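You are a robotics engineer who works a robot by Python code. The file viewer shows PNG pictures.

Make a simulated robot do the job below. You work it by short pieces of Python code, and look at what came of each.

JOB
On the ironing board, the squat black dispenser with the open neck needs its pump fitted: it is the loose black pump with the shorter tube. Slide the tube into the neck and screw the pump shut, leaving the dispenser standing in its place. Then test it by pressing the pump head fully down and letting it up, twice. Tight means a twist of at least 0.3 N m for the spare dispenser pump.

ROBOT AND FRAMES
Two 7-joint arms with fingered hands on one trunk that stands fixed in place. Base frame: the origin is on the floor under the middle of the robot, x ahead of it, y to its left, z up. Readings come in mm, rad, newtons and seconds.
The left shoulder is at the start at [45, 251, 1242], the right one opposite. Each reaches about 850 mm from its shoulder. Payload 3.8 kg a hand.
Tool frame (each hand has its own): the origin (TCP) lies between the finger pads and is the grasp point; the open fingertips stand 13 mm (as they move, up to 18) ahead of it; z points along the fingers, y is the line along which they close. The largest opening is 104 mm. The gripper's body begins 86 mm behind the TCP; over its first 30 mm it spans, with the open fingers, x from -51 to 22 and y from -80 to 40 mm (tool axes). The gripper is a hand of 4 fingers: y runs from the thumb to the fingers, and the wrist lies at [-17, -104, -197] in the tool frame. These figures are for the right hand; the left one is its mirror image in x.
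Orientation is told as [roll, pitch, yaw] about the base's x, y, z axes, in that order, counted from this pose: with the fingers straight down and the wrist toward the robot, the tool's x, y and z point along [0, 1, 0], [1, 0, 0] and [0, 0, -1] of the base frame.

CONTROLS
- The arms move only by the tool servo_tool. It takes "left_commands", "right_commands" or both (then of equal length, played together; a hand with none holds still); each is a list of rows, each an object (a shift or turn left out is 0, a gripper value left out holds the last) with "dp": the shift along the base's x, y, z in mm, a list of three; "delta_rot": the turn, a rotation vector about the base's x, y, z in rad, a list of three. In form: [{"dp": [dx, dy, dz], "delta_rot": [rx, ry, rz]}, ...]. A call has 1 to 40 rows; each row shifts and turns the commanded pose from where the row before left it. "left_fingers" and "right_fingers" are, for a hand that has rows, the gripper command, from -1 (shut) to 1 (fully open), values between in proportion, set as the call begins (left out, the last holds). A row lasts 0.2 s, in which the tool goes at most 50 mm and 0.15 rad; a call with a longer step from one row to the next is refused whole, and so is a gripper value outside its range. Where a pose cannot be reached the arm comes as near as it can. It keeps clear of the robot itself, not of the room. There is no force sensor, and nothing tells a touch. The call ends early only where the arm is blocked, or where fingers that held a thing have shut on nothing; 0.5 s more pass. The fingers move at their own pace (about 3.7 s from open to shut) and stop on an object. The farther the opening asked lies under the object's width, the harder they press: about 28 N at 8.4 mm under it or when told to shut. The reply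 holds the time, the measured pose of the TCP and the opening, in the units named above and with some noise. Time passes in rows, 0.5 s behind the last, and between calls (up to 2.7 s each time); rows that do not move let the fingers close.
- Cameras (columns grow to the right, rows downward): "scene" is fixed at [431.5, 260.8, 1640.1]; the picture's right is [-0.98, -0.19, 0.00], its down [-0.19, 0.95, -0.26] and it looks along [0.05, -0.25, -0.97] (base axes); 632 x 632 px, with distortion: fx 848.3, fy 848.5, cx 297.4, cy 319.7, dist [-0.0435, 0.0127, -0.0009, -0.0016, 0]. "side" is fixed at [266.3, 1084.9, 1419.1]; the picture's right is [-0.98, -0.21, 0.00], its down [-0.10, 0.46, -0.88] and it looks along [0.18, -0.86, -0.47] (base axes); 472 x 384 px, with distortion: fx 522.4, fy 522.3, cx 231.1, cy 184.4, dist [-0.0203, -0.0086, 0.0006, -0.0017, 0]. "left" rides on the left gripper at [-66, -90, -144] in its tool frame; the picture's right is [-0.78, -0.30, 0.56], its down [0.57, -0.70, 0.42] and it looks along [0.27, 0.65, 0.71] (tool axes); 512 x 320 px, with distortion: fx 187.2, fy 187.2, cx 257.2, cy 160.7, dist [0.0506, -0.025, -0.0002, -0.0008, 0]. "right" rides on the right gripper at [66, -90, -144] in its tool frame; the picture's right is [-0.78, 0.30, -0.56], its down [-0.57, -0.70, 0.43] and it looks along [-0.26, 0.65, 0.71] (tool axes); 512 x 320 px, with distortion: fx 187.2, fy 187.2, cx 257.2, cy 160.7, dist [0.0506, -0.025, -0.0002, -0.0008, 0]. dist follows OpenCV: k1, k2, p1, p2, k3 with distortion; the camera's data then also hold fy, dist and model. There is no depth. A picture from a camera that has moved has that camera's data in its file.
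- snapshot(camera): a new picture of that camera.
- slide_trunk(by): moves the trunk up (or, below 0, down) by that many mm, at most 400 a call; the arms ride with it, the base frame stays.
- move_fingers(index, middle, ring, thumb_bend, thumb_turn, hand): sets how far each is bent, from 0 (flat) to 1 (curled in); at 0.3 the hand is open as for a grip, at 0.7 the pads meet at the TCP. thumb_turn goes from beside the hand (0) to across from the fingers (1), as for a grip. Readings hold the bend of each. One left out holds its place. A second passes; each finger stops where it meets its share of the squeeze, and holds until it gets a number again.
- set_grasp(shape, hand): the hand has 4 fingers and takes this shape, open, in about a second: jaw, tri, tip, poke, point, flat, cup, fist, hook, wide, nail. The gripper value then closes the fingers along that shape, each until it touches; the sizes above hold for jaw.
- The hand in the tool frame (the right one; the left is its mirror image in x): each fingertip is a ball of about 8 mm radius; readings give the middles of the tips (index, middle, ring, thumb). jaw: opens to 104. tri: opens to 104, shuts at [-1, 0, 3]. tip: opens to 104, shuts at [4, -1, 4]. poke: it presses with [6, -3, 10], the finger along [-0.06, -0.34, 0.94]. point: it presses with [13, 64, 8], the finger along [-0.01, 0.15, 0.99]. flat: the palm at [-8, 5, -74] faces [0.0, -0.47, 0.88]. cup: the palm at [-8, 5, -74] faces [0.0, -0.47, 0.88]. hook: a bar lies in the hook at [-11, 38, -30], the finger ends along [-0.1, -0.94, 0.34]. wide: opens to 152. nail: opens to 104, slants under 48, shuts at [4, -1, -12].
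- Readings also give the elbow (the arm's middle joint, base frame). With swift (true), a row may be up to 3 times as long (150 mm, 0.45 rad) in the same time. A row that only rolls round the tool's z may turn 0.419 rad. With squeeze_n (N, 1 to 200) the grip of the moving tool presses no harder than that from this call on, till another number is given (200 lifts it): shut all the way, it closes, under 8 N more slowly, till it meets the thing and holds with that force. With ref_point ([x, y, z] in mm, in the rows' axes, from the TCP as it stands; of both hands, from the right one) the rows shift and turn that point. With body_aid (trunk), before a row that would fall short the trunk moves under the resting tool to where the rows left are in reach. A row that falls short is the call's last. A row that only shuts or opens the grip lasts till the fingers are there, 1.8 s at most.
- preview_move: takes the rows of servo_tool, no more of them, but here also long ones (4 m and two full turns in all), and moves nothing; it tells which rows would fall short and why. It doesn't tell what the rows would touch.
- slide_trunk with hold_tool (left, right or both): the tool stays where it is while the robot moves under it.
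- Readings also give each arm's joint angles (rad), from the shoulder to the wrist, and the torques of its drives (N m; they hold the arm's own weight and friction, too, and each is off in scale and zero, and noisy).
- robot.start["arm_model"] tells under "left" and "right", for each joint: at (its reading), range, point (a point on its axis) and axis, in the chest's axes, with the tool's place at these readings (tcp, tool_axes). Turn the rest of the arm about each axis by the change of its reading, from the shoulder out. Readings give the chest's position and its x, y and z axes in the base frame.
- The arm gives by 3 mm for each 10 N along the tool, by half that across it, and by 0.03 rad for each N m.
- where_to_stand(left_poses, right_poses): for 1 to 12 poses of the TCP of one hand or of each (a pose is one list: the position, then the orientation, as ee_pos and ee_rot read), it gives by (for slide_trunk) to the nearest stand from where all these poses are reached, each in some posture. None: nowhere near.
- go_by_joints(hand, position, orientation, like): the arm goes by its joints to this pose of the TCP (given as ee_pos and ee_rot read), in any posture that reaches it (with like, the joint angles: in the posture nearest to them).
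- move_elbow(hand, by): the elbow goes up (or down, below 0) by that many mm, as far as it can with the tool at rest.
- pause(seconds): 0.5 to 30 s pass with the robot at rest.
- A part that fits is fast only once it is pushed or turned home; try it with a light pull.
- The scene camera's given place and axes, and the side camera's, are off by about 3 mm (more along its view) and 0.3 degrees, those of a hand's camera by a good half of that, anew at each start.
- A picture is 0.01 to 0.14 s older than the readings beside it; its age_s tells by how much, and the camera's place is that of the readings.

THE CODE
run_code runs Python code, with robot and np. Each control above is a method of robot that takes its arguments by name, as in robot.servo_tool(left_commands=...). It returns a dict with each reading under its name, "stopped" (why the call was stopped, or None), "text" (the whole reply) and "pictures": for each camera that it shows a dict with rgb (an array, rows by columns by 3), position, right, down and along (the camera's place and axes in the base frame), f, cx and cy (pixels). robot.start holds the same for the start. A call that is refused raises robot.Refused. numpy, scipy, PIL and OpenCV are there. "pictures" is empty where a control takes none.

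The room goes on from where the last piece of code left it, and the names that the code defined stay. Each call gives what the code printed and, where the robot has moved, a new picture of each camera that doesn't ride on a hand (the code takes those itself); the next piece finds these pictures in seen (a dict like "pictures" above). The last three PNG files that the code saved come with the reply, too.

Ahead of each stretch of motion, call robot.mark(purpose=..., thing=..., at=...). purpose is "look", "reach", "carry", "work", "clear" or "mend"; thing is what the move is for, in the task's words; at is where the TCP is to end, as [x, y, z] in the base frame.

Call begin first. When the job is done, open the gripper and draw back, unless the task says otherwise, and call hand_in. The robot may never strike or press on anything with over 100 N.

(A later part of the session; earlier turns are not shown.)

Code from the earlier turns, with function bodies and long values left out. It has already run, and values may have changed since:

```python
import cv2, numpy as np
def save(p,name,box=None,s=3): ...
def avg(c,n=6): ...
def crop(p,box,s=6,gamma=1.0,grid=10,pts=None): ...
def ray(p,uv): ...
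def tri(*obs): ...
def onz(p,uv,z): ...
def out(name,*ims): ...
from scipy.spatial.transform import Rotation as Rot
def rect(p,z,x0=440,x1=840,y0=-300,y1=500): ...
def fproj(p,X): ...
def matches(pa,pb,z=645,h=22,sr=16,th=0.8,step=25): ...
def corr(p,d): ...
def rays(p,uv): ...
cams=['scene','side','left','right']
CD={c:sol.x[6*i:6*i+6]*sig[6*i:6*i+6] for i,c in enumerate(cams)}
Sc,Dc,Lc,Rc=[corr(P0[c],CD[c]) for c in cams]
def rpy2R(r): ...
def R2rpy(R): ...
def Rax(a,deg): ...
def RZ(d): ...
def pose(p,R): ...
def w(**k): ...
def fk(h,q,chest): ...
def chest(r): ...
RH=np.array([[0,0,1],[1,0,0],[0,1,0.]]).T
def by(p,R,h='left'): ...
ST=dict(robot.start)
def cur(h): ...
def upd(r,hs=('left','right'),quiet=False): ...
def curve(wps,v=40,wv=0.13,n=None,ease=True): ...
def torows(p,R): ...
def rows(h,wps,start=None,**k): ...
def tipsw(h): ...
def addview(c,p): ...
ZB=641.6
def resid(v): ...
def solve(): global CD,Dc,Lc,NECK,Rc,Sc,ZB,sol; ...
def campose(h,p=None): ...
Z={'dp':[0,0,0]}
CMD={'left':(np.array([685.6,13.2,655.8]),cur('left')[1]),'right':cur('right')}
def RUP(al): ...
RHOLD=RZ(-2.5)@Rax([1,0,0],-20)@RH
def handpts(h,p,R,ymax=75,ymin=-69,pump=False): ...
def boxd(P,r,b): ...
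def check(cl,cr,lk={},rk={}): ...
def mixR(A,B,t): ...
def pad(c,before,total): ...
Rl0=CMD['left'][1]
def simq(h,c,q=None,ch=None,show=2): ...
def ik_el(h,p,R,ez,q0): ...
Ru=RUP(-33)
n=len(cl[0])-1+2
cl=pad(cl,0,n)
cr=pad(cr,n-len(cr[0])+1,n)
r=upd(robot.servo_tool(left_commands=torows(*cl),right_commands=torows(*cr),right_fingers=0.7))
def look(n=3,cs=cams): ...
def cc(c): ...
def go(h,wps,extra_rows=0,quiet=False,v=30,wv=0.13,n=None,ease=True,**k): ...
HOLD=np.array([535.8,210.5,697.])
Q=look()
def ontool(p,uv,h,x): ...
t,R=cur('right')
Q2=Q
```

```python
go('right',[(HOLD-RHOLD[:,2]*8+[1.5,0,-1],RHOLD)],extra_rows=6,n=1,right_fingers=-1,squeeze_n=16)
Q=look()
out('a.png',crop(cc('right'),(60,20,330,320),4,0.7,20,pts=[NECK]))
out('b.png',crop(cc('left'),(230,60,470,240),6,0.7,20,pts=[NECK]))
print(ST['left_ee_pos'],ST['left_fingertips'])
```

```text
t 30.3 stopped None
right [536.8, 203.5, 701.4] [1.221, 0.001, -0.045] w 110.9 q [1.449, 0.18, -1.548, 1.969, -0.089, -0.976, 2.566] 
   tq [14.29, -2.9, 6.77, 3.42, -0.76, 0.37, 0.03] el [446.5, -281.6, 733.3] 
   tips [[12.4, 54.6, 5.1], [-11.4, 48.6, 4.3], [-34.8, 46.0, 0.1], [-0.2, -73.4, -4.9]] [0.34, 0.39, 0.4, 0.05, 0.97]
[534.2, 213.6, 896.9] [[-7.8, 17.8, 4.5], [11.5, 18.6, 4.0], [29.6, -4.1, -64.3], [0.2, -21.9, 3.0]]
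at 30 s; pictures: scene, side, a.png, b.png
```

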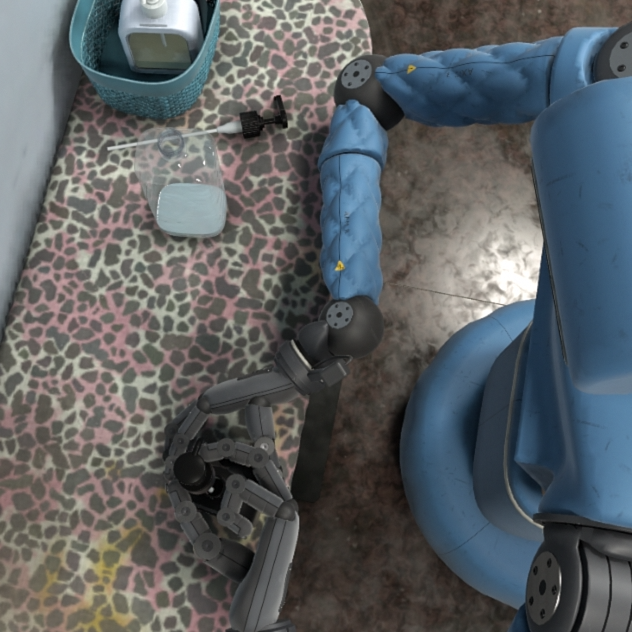

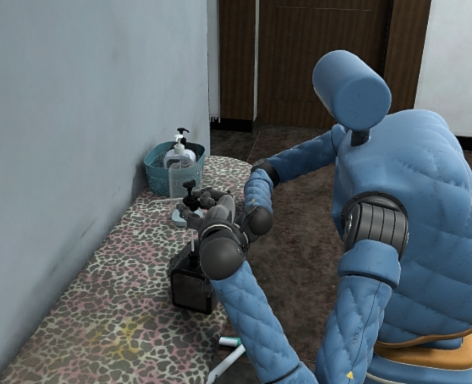

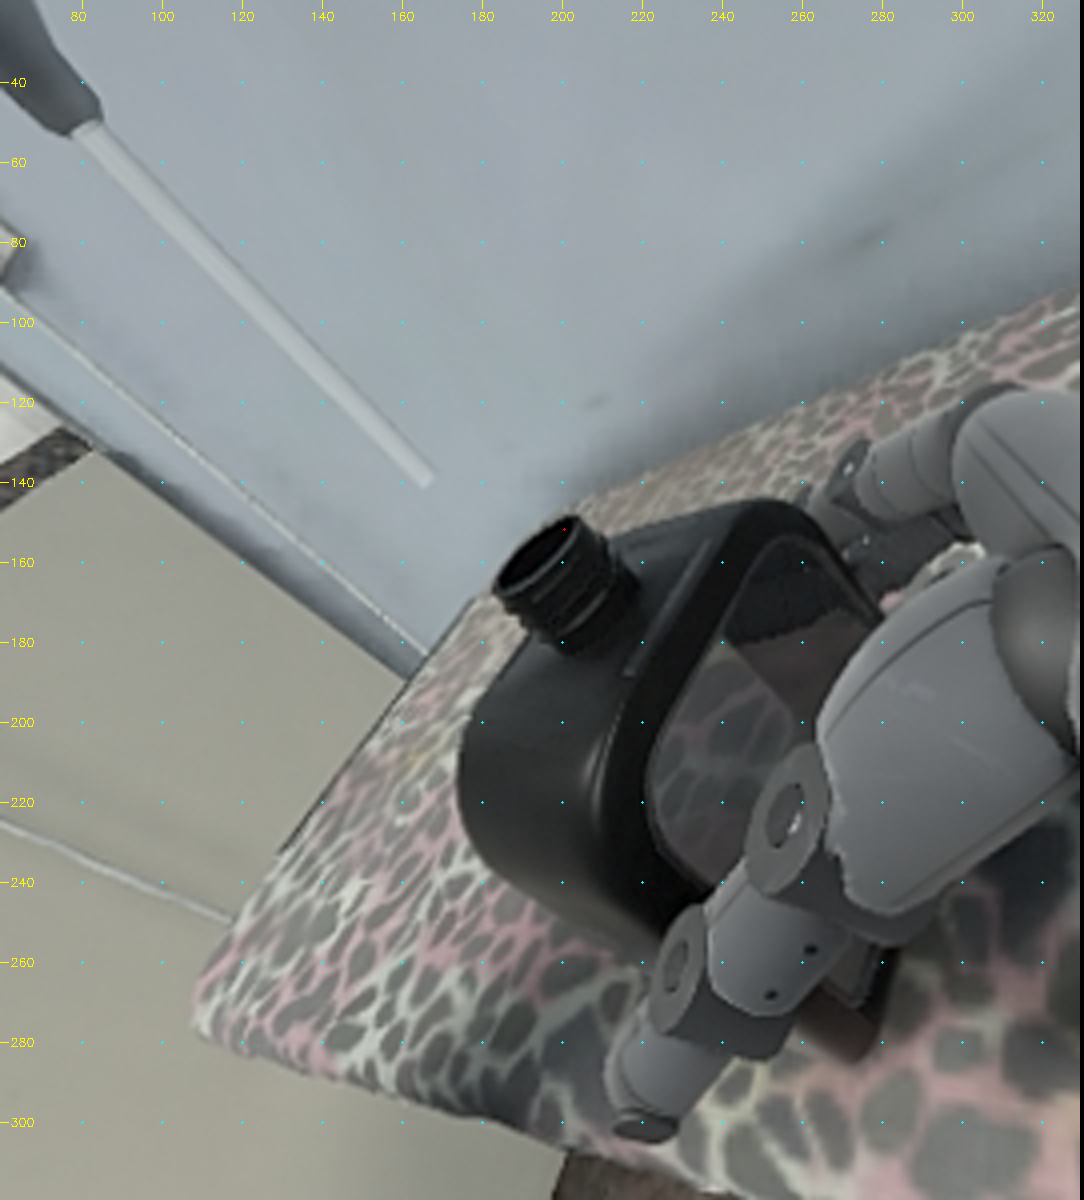

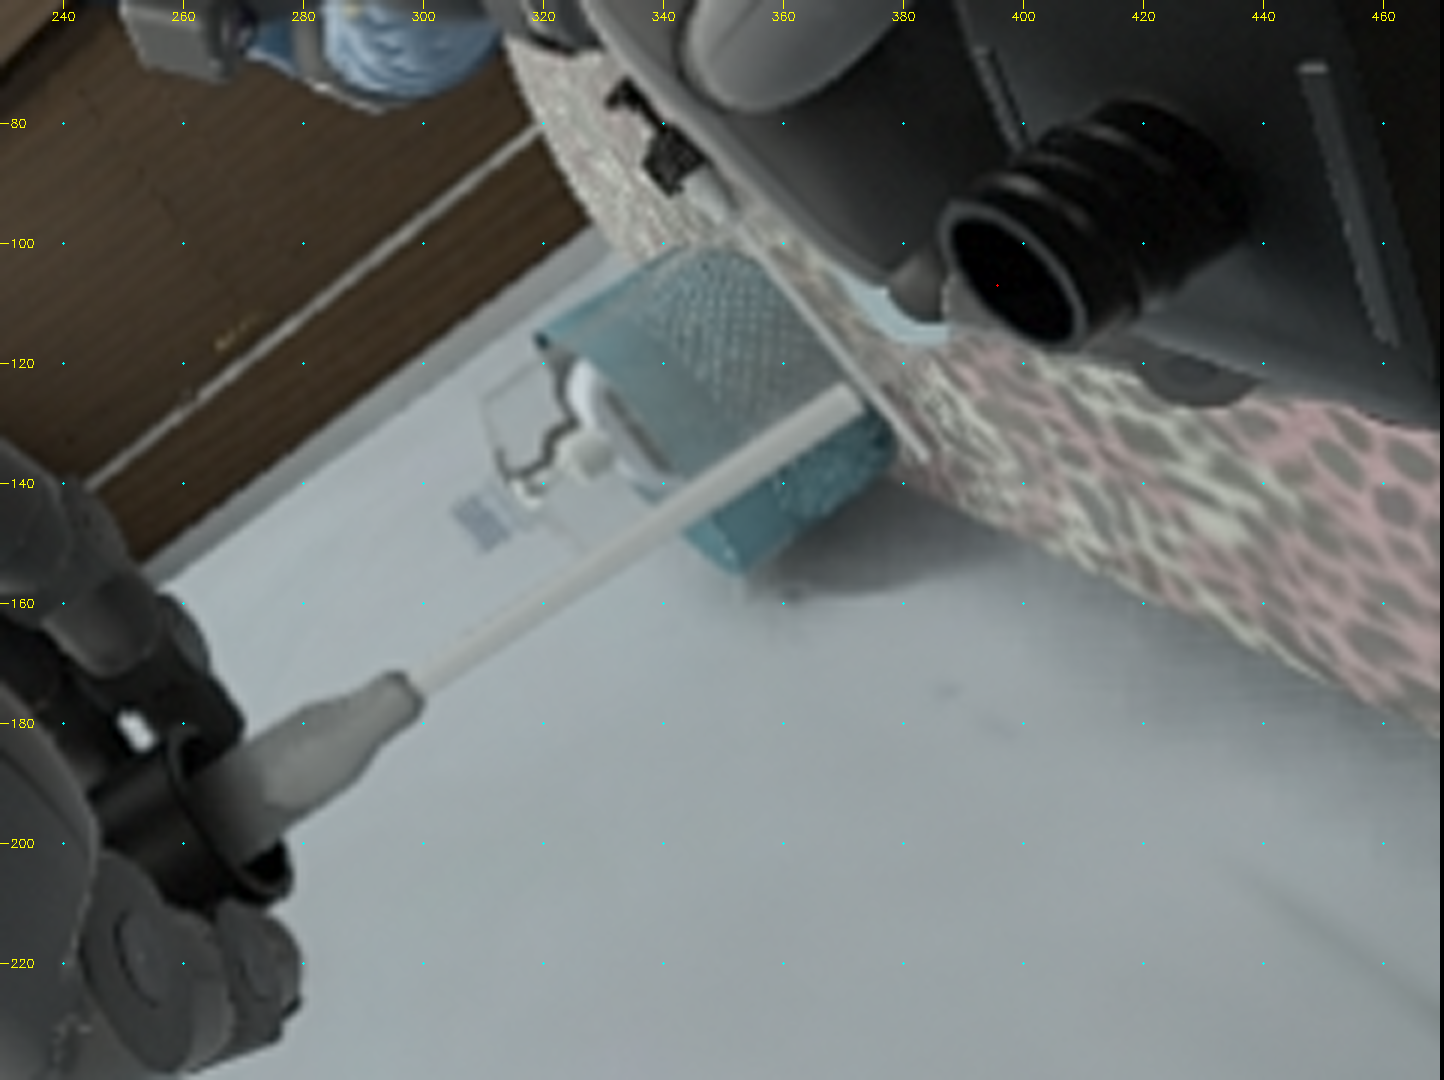

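```python
print('neck',tri((cc('right'),(194.2,158.2)),(cc('left'),(398.5,105.3))))
print('bar right now',onz(cc('right'),(237,155),743),onz(cc('right'),(217,188),743))
p2=corr(Q2['right'],CD['right']);print('before',onz(p2,(248.7,141.5),743),onz(p2,(233.5,173),743))
print('bar left now',onz(cc('left'),(448.3,70.7),743),onz(cc('left'),(461,116.5),743))
p2=corr(Q2['left'],CD['left']);print('before',onz(p2,(440.5,73.7),743),onz(p2,(457.5,118),743))
out('a.png',crop(cc('scene'),(130,380,320,560),5,0.5,20,pts=tipsw('right')),crop(cc('side'),(155,225,235,325),7,0.5,20,pts=tipsw('right')))
out('b.png',crop(cc('right'),(190,120,330,320),5,0.5,20,pts=tipsw('right')),crop(cc('left'),(340,0,512,200),4,0.5,20,pts=tipsw('right')))
```

```text
neck (array([532. , 218.9, 764.5]), [1.0, 1.0])
bar right now [548.434 197.099 743.   ] [513.684 201.389 743.   ]
before [554.87  191.933 743.   ] [519.336 192.577 743.   ]
bar left now [523.278 237.098 743.   ] [558.363 231.644 743.   ]
before [524.797 231.273 743.   ] [559.97  228.892 743.   ]
at 30 s; pictures: a.png, b.png
```

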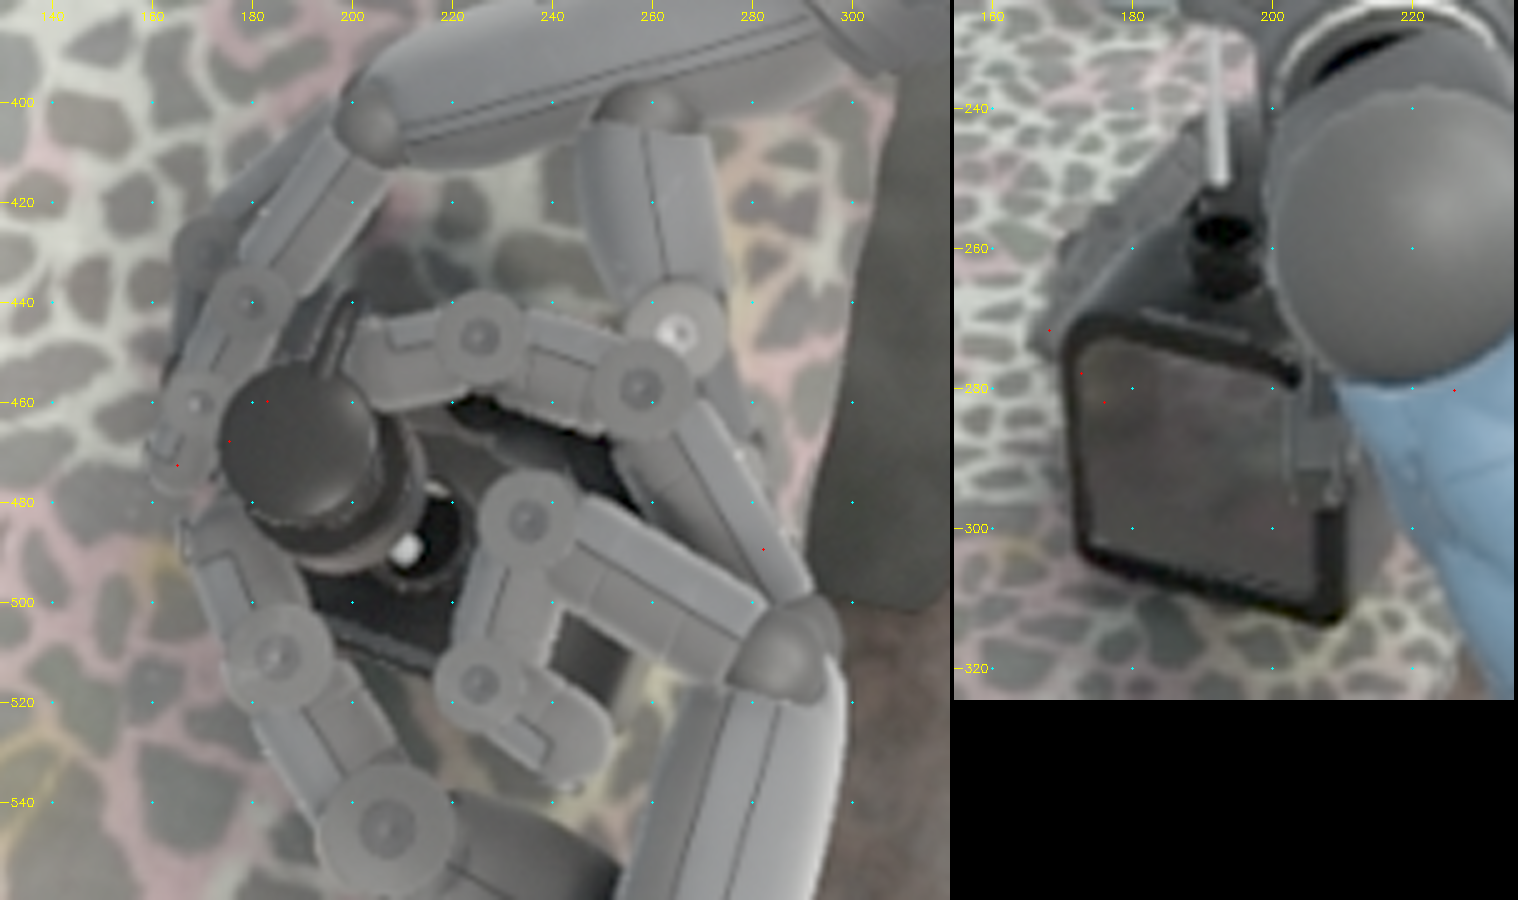

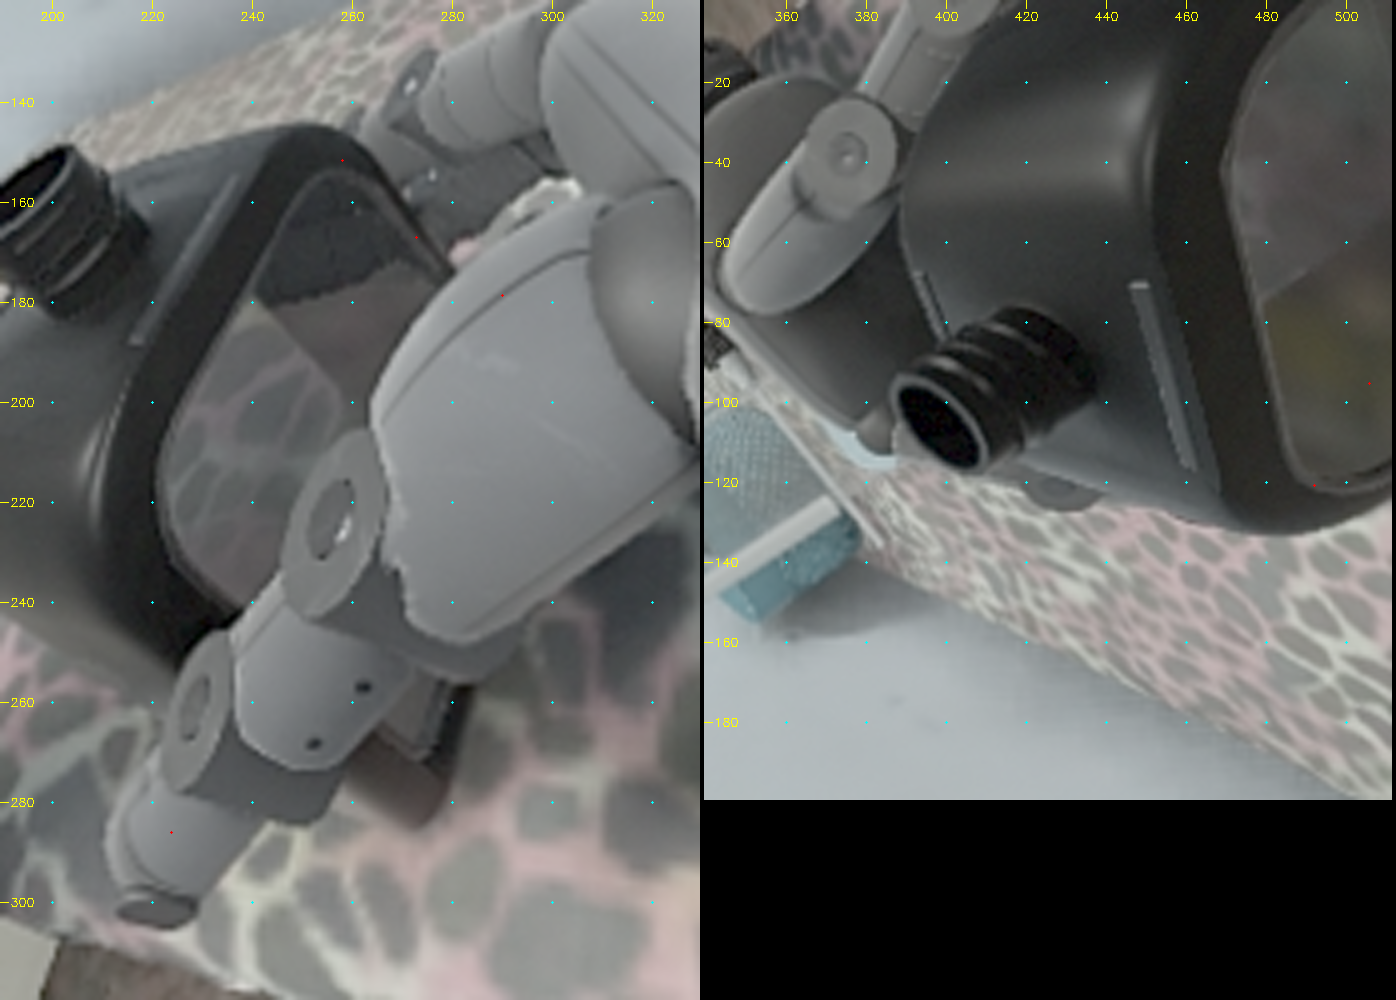

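```python
RHOLD=RZ(-8)@Rax([1,0,0],-20)@RH
robot.mark(purpose='reach',thing='squat black dispenser (to steady it)',at=[540,209,699])
go('right',[([540,209,698.7],RHOLD)],n=2)
if ST['right_fingertips'][3][1]<-67:
    upd(robot.move_fingers(thumb_bend=0.5,hand='right'),['right'])
Q=look()
out('a.png',crop(cc('right'),(60,20,330,320),4,0.6,20,pts=tipsw('right')))
out('b.png',crop(cc('left'),(230,60,470,240),6,0.7,20,pts=[NECK]))
```

```text
t 31.4 stopped None
right [538.7, 210.0, 700.3] [1.219, -0.003, -0.141] w 90.0 q [1.41, 0.119, -1.536, 1.957, -0.143, -1.11, 2.576] 
   tq [13.67, -4.13, 7.12, 4.02, -0.82, 0.37, 0.01] el [442.7, -259.0, 721.4] 
   tips [[11.7, 45.0, 3.6], [-11.2, 44.0, 4.3], [-33.0, 42.1, -0.2], [0.2, -63.0, -0.3]] [0.41, 0.43, 0.44, 0.36, 0.98]
at 31 s; pictures: scene, side, a.png, b.png
```

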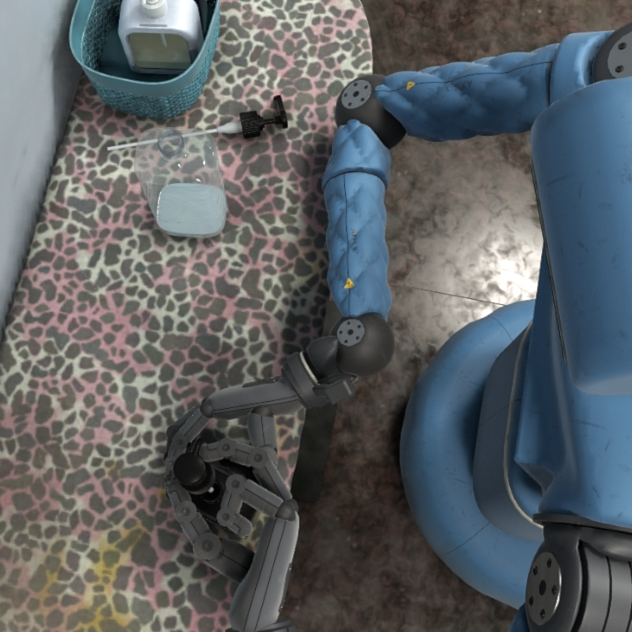

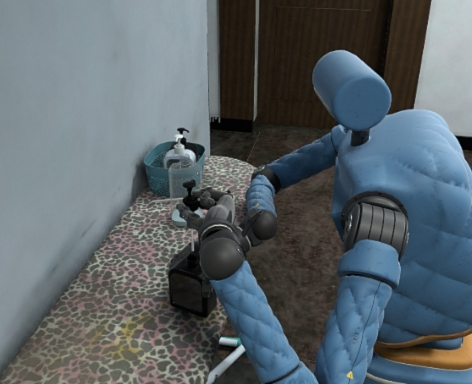

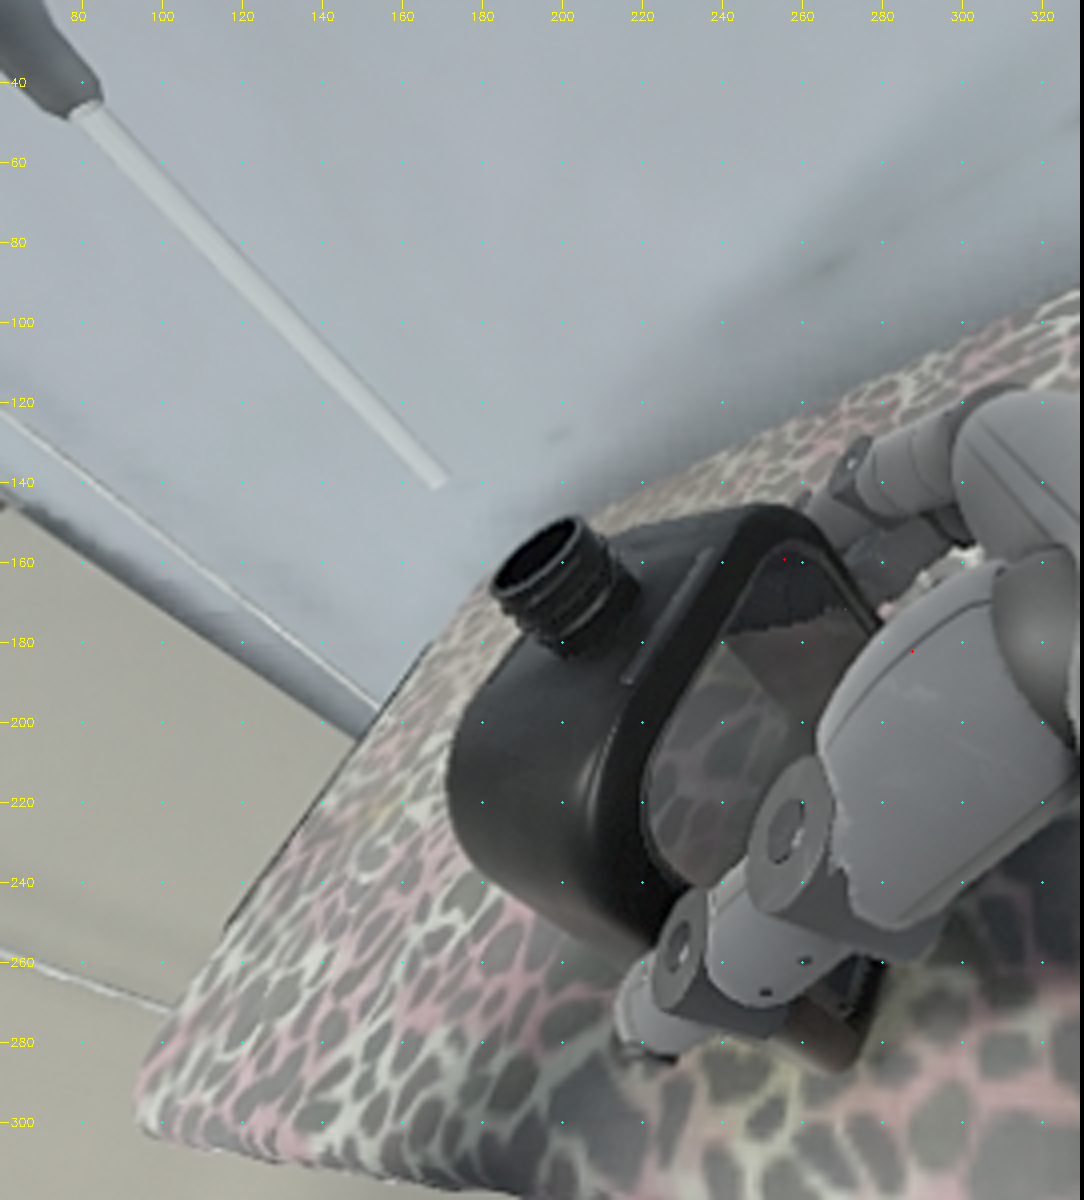

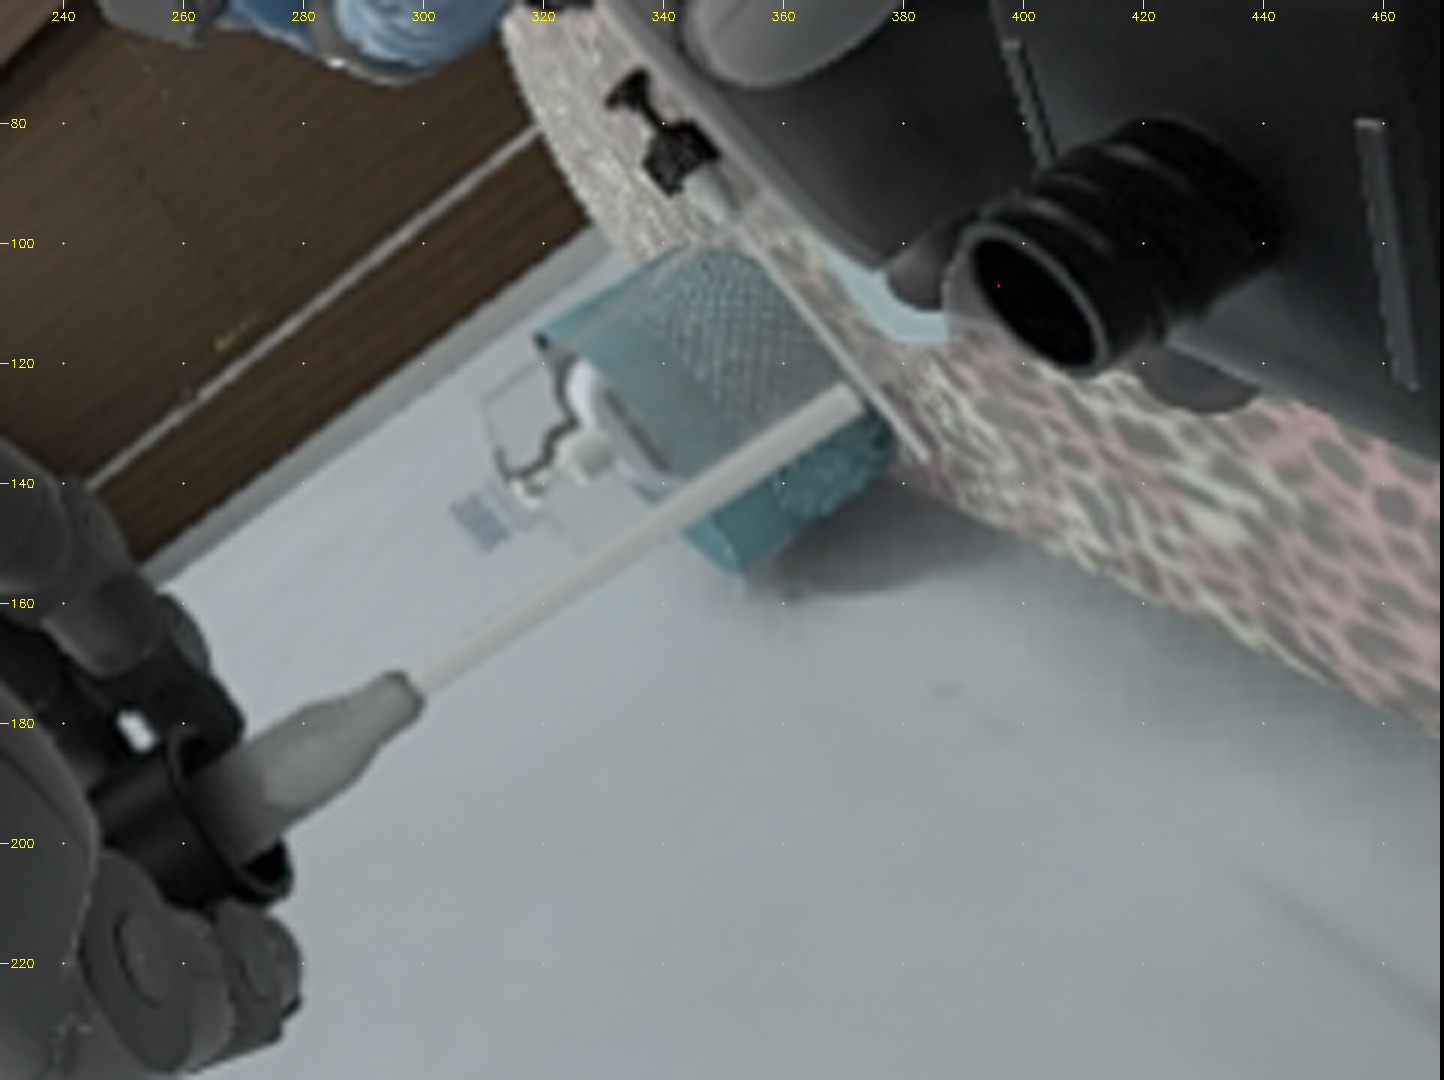

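```python
nk=tri((cc('right'),(193.7,158.7)),(cc('left'),(402,109)));print('neck',nk)
def ang(a,b): return round(float(np.degrees(np.arctan2(*(a-b)[1::-1]))),1)
print(ang(onz(cc('right'),(236.5,157),743),onz(cc('right'),(216.3,190),743)),'was',ang(np.array([554.87,191.93]),np.array([519.34,192.58])))
print(ang(onz(cc('left'),(464,123.5),743),onz(cc('left'),(457.5,80),743)),'was',ang(np.array([559.97,228.89]),np.array([524.8,231.27])))
print('tips in bottle frame',(tipsw('right')-nk[0])@RZ(-13))
tp=tri((cc('right'),(169.7,140.3)),(cc('left'),(372,126)));tb=tri((cc('right'),(80,45)),(cc('left'),(298,175)))
print(tp,tb);ax=tb[0]-tp[0];ax/=np.linalg.norm(ax);print(ax,tp[0]+ax*109.5,tipsw('left'))
Q3=Q
```

```text
neck (array([534.3, 222.4, 765.4]), [0.9, 0.9])
-13.2 was -1.0
-14.5 was -3.9
tips in bottle frame [[ 51.246   0.149 -55.222]
 [ 50.935  -7.138 -76.964]
 [ 50.105 -18.989 -95.884]
 [-55.673 -16.709 -64.998]]
(array([532. , 223.7, 787.1]), [0.9, 0.9]) (array([534.1, 220.9, 852.8]), [0.7, 0.7])
[ 0.032 -0.043  0.999] [535.495 219.04  896.445] [[528.383 196.071 889.132]
 [527.565 195.691 908.434]
 [482.3   251.646 926.543]
 [548.531 230.33  897.054]]
at 31 s; pictures: none, as the robot has not moved
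```

```python
robot.mark(purpose='mend',thing='grip on the squat black dispenser',at=[541,220,698])
upd(robot.move_fingers(index=0.36,middle=0.38,ring=0.38,thumb_bend=0.22,hand='right'),['right'])
RHOLD=RZ(-15)@Rax([1,0,0],-18)@RH
go('right',[([542,219.5,697],RHOLD)],n=2)
upd(robot.move_fingers(index=0.55,middle=0.55,ring=0.55,thumb_bend=0.45,hand='right'),['right'])
Q=look()
out('a.png',crop(cc('right'),(140,100,330,320),4,0.6,20,pts=tipsw('right')),crop(cc('left'),(350,20,490,160),5,0.7,20,pts=[NECK]))
```

```text
t 32.6 stopped None
right [540.0, 209.1, 700.5] [1.219, -0.003, -0.139] w 105.4 q [1.41, 0.119, -1.536, 1.955, -0.143, -1.107, 2.576] 
   tq [14.07, -2.73, 6.31, 3.28, -0.8, 0.29, 0.05] el [440.7, -260.2, 720.6] 
   tips [[12.9, 51.0, 3.6], [-11.0, 49.1, 3.1], [-34.6, 49.0, 0.1], [-1.0, -67.5, -1.7]] [0.36, 0.38, 0.38, 0.28, 0.98]
t 33.5 stopped None
right [542.0, 220.9, 698.8] [1.261, 0.0, -0.264] w 103.3 q [1.332, 0.035, -1.529, 1.904, -0.278, -1.227, 2.625] 
   tq [13.02, -4.2, 5.9, 3.56, -0.88, 0.28, 0.09] el [429.0, -232.5, 700.6] 
   tips [[12.9, 51.0, 3.6], [-11.0, 49.1, 3.1], [-34.6, 49.0, 0.1], [-1.6, -65.9, -3.0]] [0.36, 0.38, 0.38, 0.16, 0.98]
t 34.5 stopped None
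right [542.0, 221.0, 698.7] [1.259, -0.002, -0.265] w 95.1 q [1.332, 0.035, -1.529, 1.902, -0.278, -1.227, 2.625] 
   tq [13.0, -4.42, 5.66, 4.09, -0.8, 0.35, 0.11] el [429.0, -232.5, 700.6] 
   tips [[11.2, 47.6, 5.2], [-10.7, 46.0, 3.6], [-33.0, 42.7, 0.9], [2.3, -62.4, 0.2]] [0.39, 0.41, 0.43, 0.36, 0.97]
at 35 s; pictures: scene, side, a.png
```

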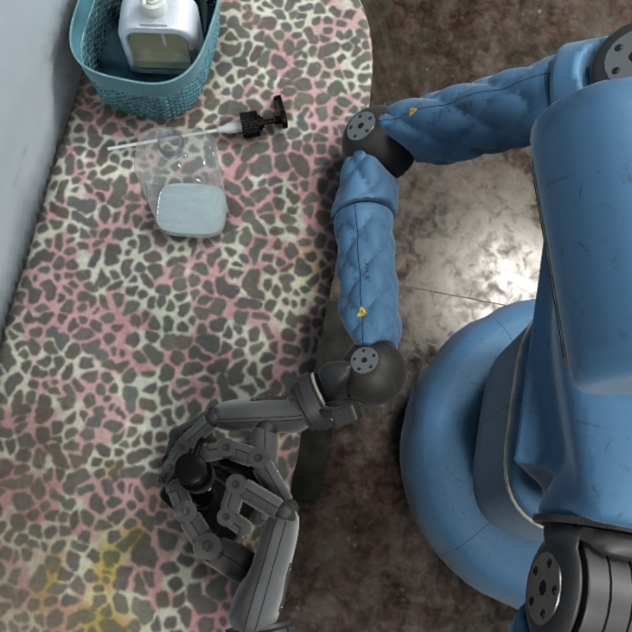

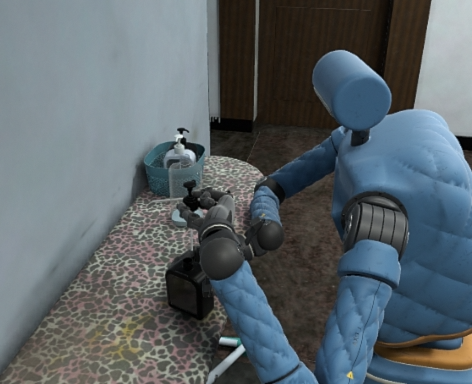

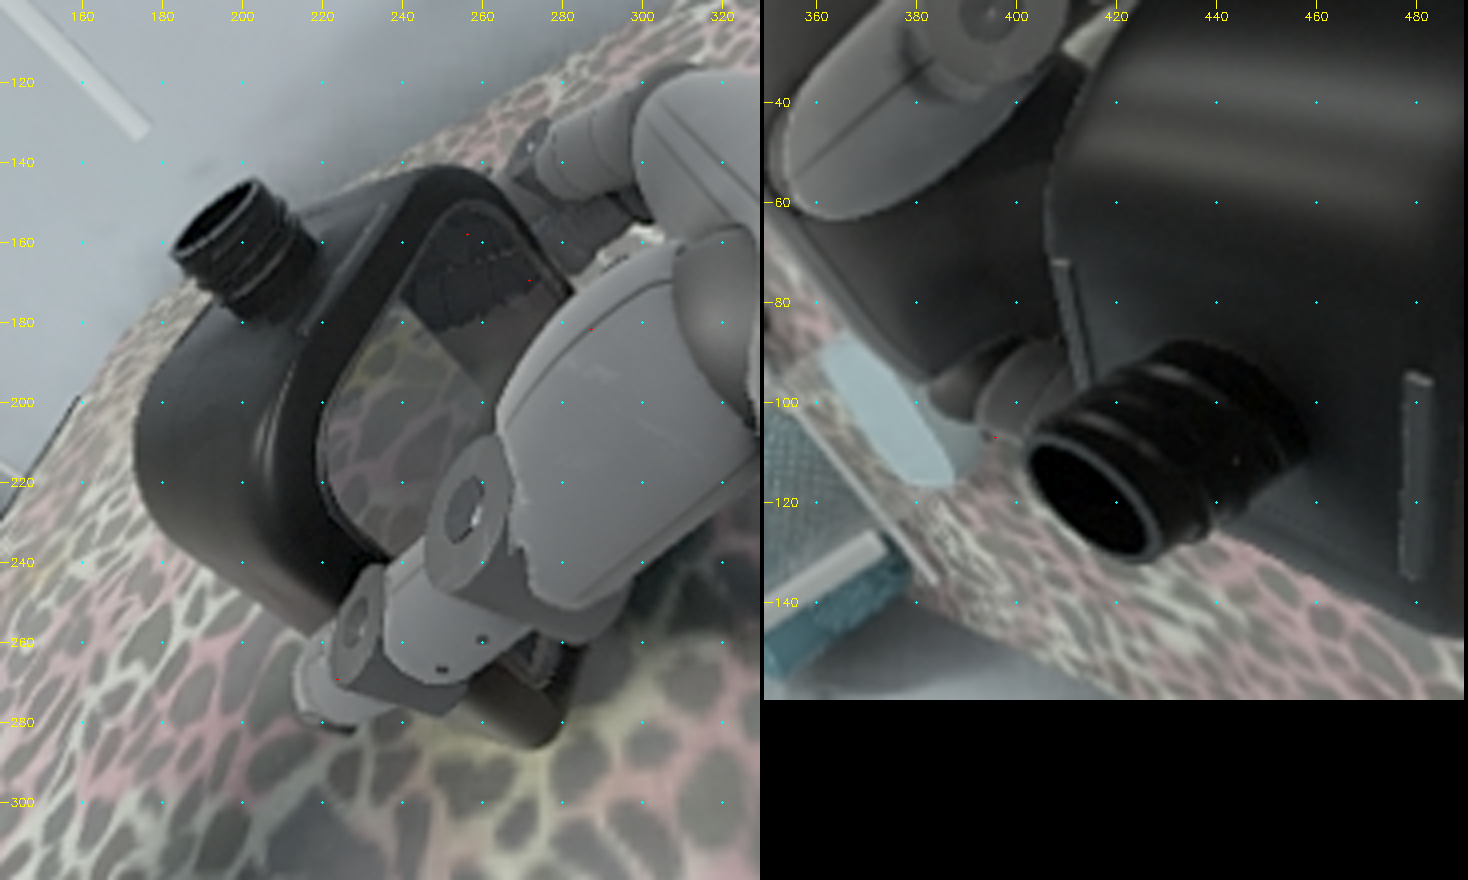

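```python
nk=tri((cc('right'),(193.3,154.2)),(cc('left'),(415.3,119.3)));print('neck',nk)
print(ang(onz(cc('right'),(235.8,150.8),743),onz(cc('right'),(215,183),743)))
print(ang(onz(cc('left'),(479,135),743),onz(cc('left'),(480.3,94.7),743)))
t,R=cur('right');print((nk[0]-t)@R)
print('tips in bottle frame',(tipsw('right')-nk[0])@RZ(-20))
print(onz(cc('side'),(167,303),ZB),onz(cc('side'),(202,320),ZB))
out('a.png',crop(cc('side'),(155,225,235,325),8,0.5,10),crop(cc('scene'),(130,380,320,560),4,0.5,20))
```

```text
neck (array([541.5, 232. , 766. ]), [0.7, 0.7])
-21.6
-19.6
[ 67.278  -3.229 -10.668]
tips in bottle frame [[ 50.942   2.185 -58.14 ]
 [ 50.08   -6.158 -78.496]
 [ 47.622 -15.809 -98.9  ]
 [-58.027 -14.513 -65.297]]
[593.056 227.531 637.201] [502.406 264.116 637.201]
at 35 s; pictures: a.png
```

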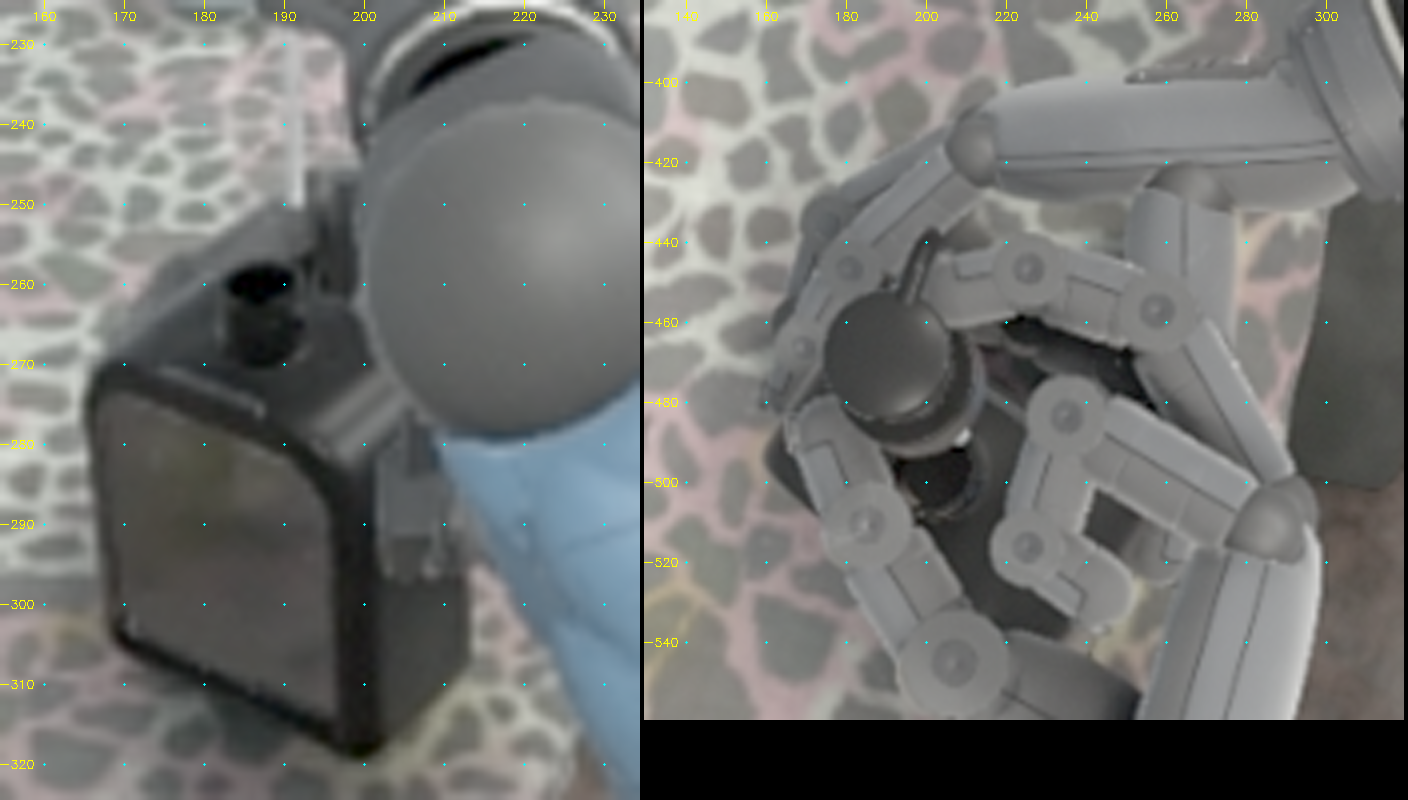

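```python
def about(h,Rd,pivot,target):
    p,R=CMD[h];return np.array(target,float)+Rd@(p-np.array(pivot)),Rd@R
def both(tl,tr,n,**k):
    cl=curve([CMD['left'],tl],n=n);cr=curve([CMD['right'],tr],n=n)
    r=upd(robot.servo_tool(left_commands=torows(*cl),right_commands=torows(*cr),**k))
    CMD['left']=tl;CMD['right']=tr;return r
tr=about('right',RZ(19),nk[0],[536,213,nk[0][2]-0.5])
tl=about('left',Rot.from_rotvec(np.cross(ax,[0,0,1])).as_matrix(),tp[0],[536,213,777])
robot.mark(purpose='mend',thing='squat black dispenser, back to its place',at=list(tr[0]))
both(tl,tr,6)
Q=look()
vert=[[536,213,z] for z in range(745,860,10)]
out('a.png',crop(cc('right'),(70,20,300,300),4,0.6,10,pts=vert))
out('b.png',crop(cc('left'),(230,60,470,240),6,0.7,10,pts=vert))
out('c.png',crop(cc('side'),(155,225,235,325),8,0.5,10),crop(Dc,(155,225,235,325),8,0.5,10))
```

```text
t 36.0 stopped None
left [536.2, 206.2, 888.6] [1.624, -0.027, -2.142] w 22.4 q [0.559, 0.813, 0.298, 2.354, 2.063, -0.941, -2.124] 
   tq [6.78, 8.17, 5.41, 2.05, 0.48, 1.15, -0.1] el [228.3, 490.3, 683.9] 
   tips [[-7.8, 17.8, 4.5], [11.5, 18.6, 4.0], [29.6, -4.1, -64.3], [0.2, -21.9, 3.0]] [0.62, 0.62, 1.0, 0.6, 1.0]
right [540.0, 201.6, 698.7] [1.257, -0.001, 0.066] w 95.7 q [1.447, 0.232, -1.529, 1.929, -0.051, -0.766, 2.527] 
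   tq [14.86, -1.69, 6.32, 2.53, -0.53, 0.31, -0.03] el [442.7, -297.2, 729.5] 
   tips [[11.2, 47.6, 5.2], [-10.4, 45.6, 3.6], [-33.0, 42.7, 0.9], [-0.7, -62.8, 0.1]] [0.39, 0.41, 0.43, 0.36, 0.97]
at 36 s; pictures: scene, side, a.png, b.png, c.png
```

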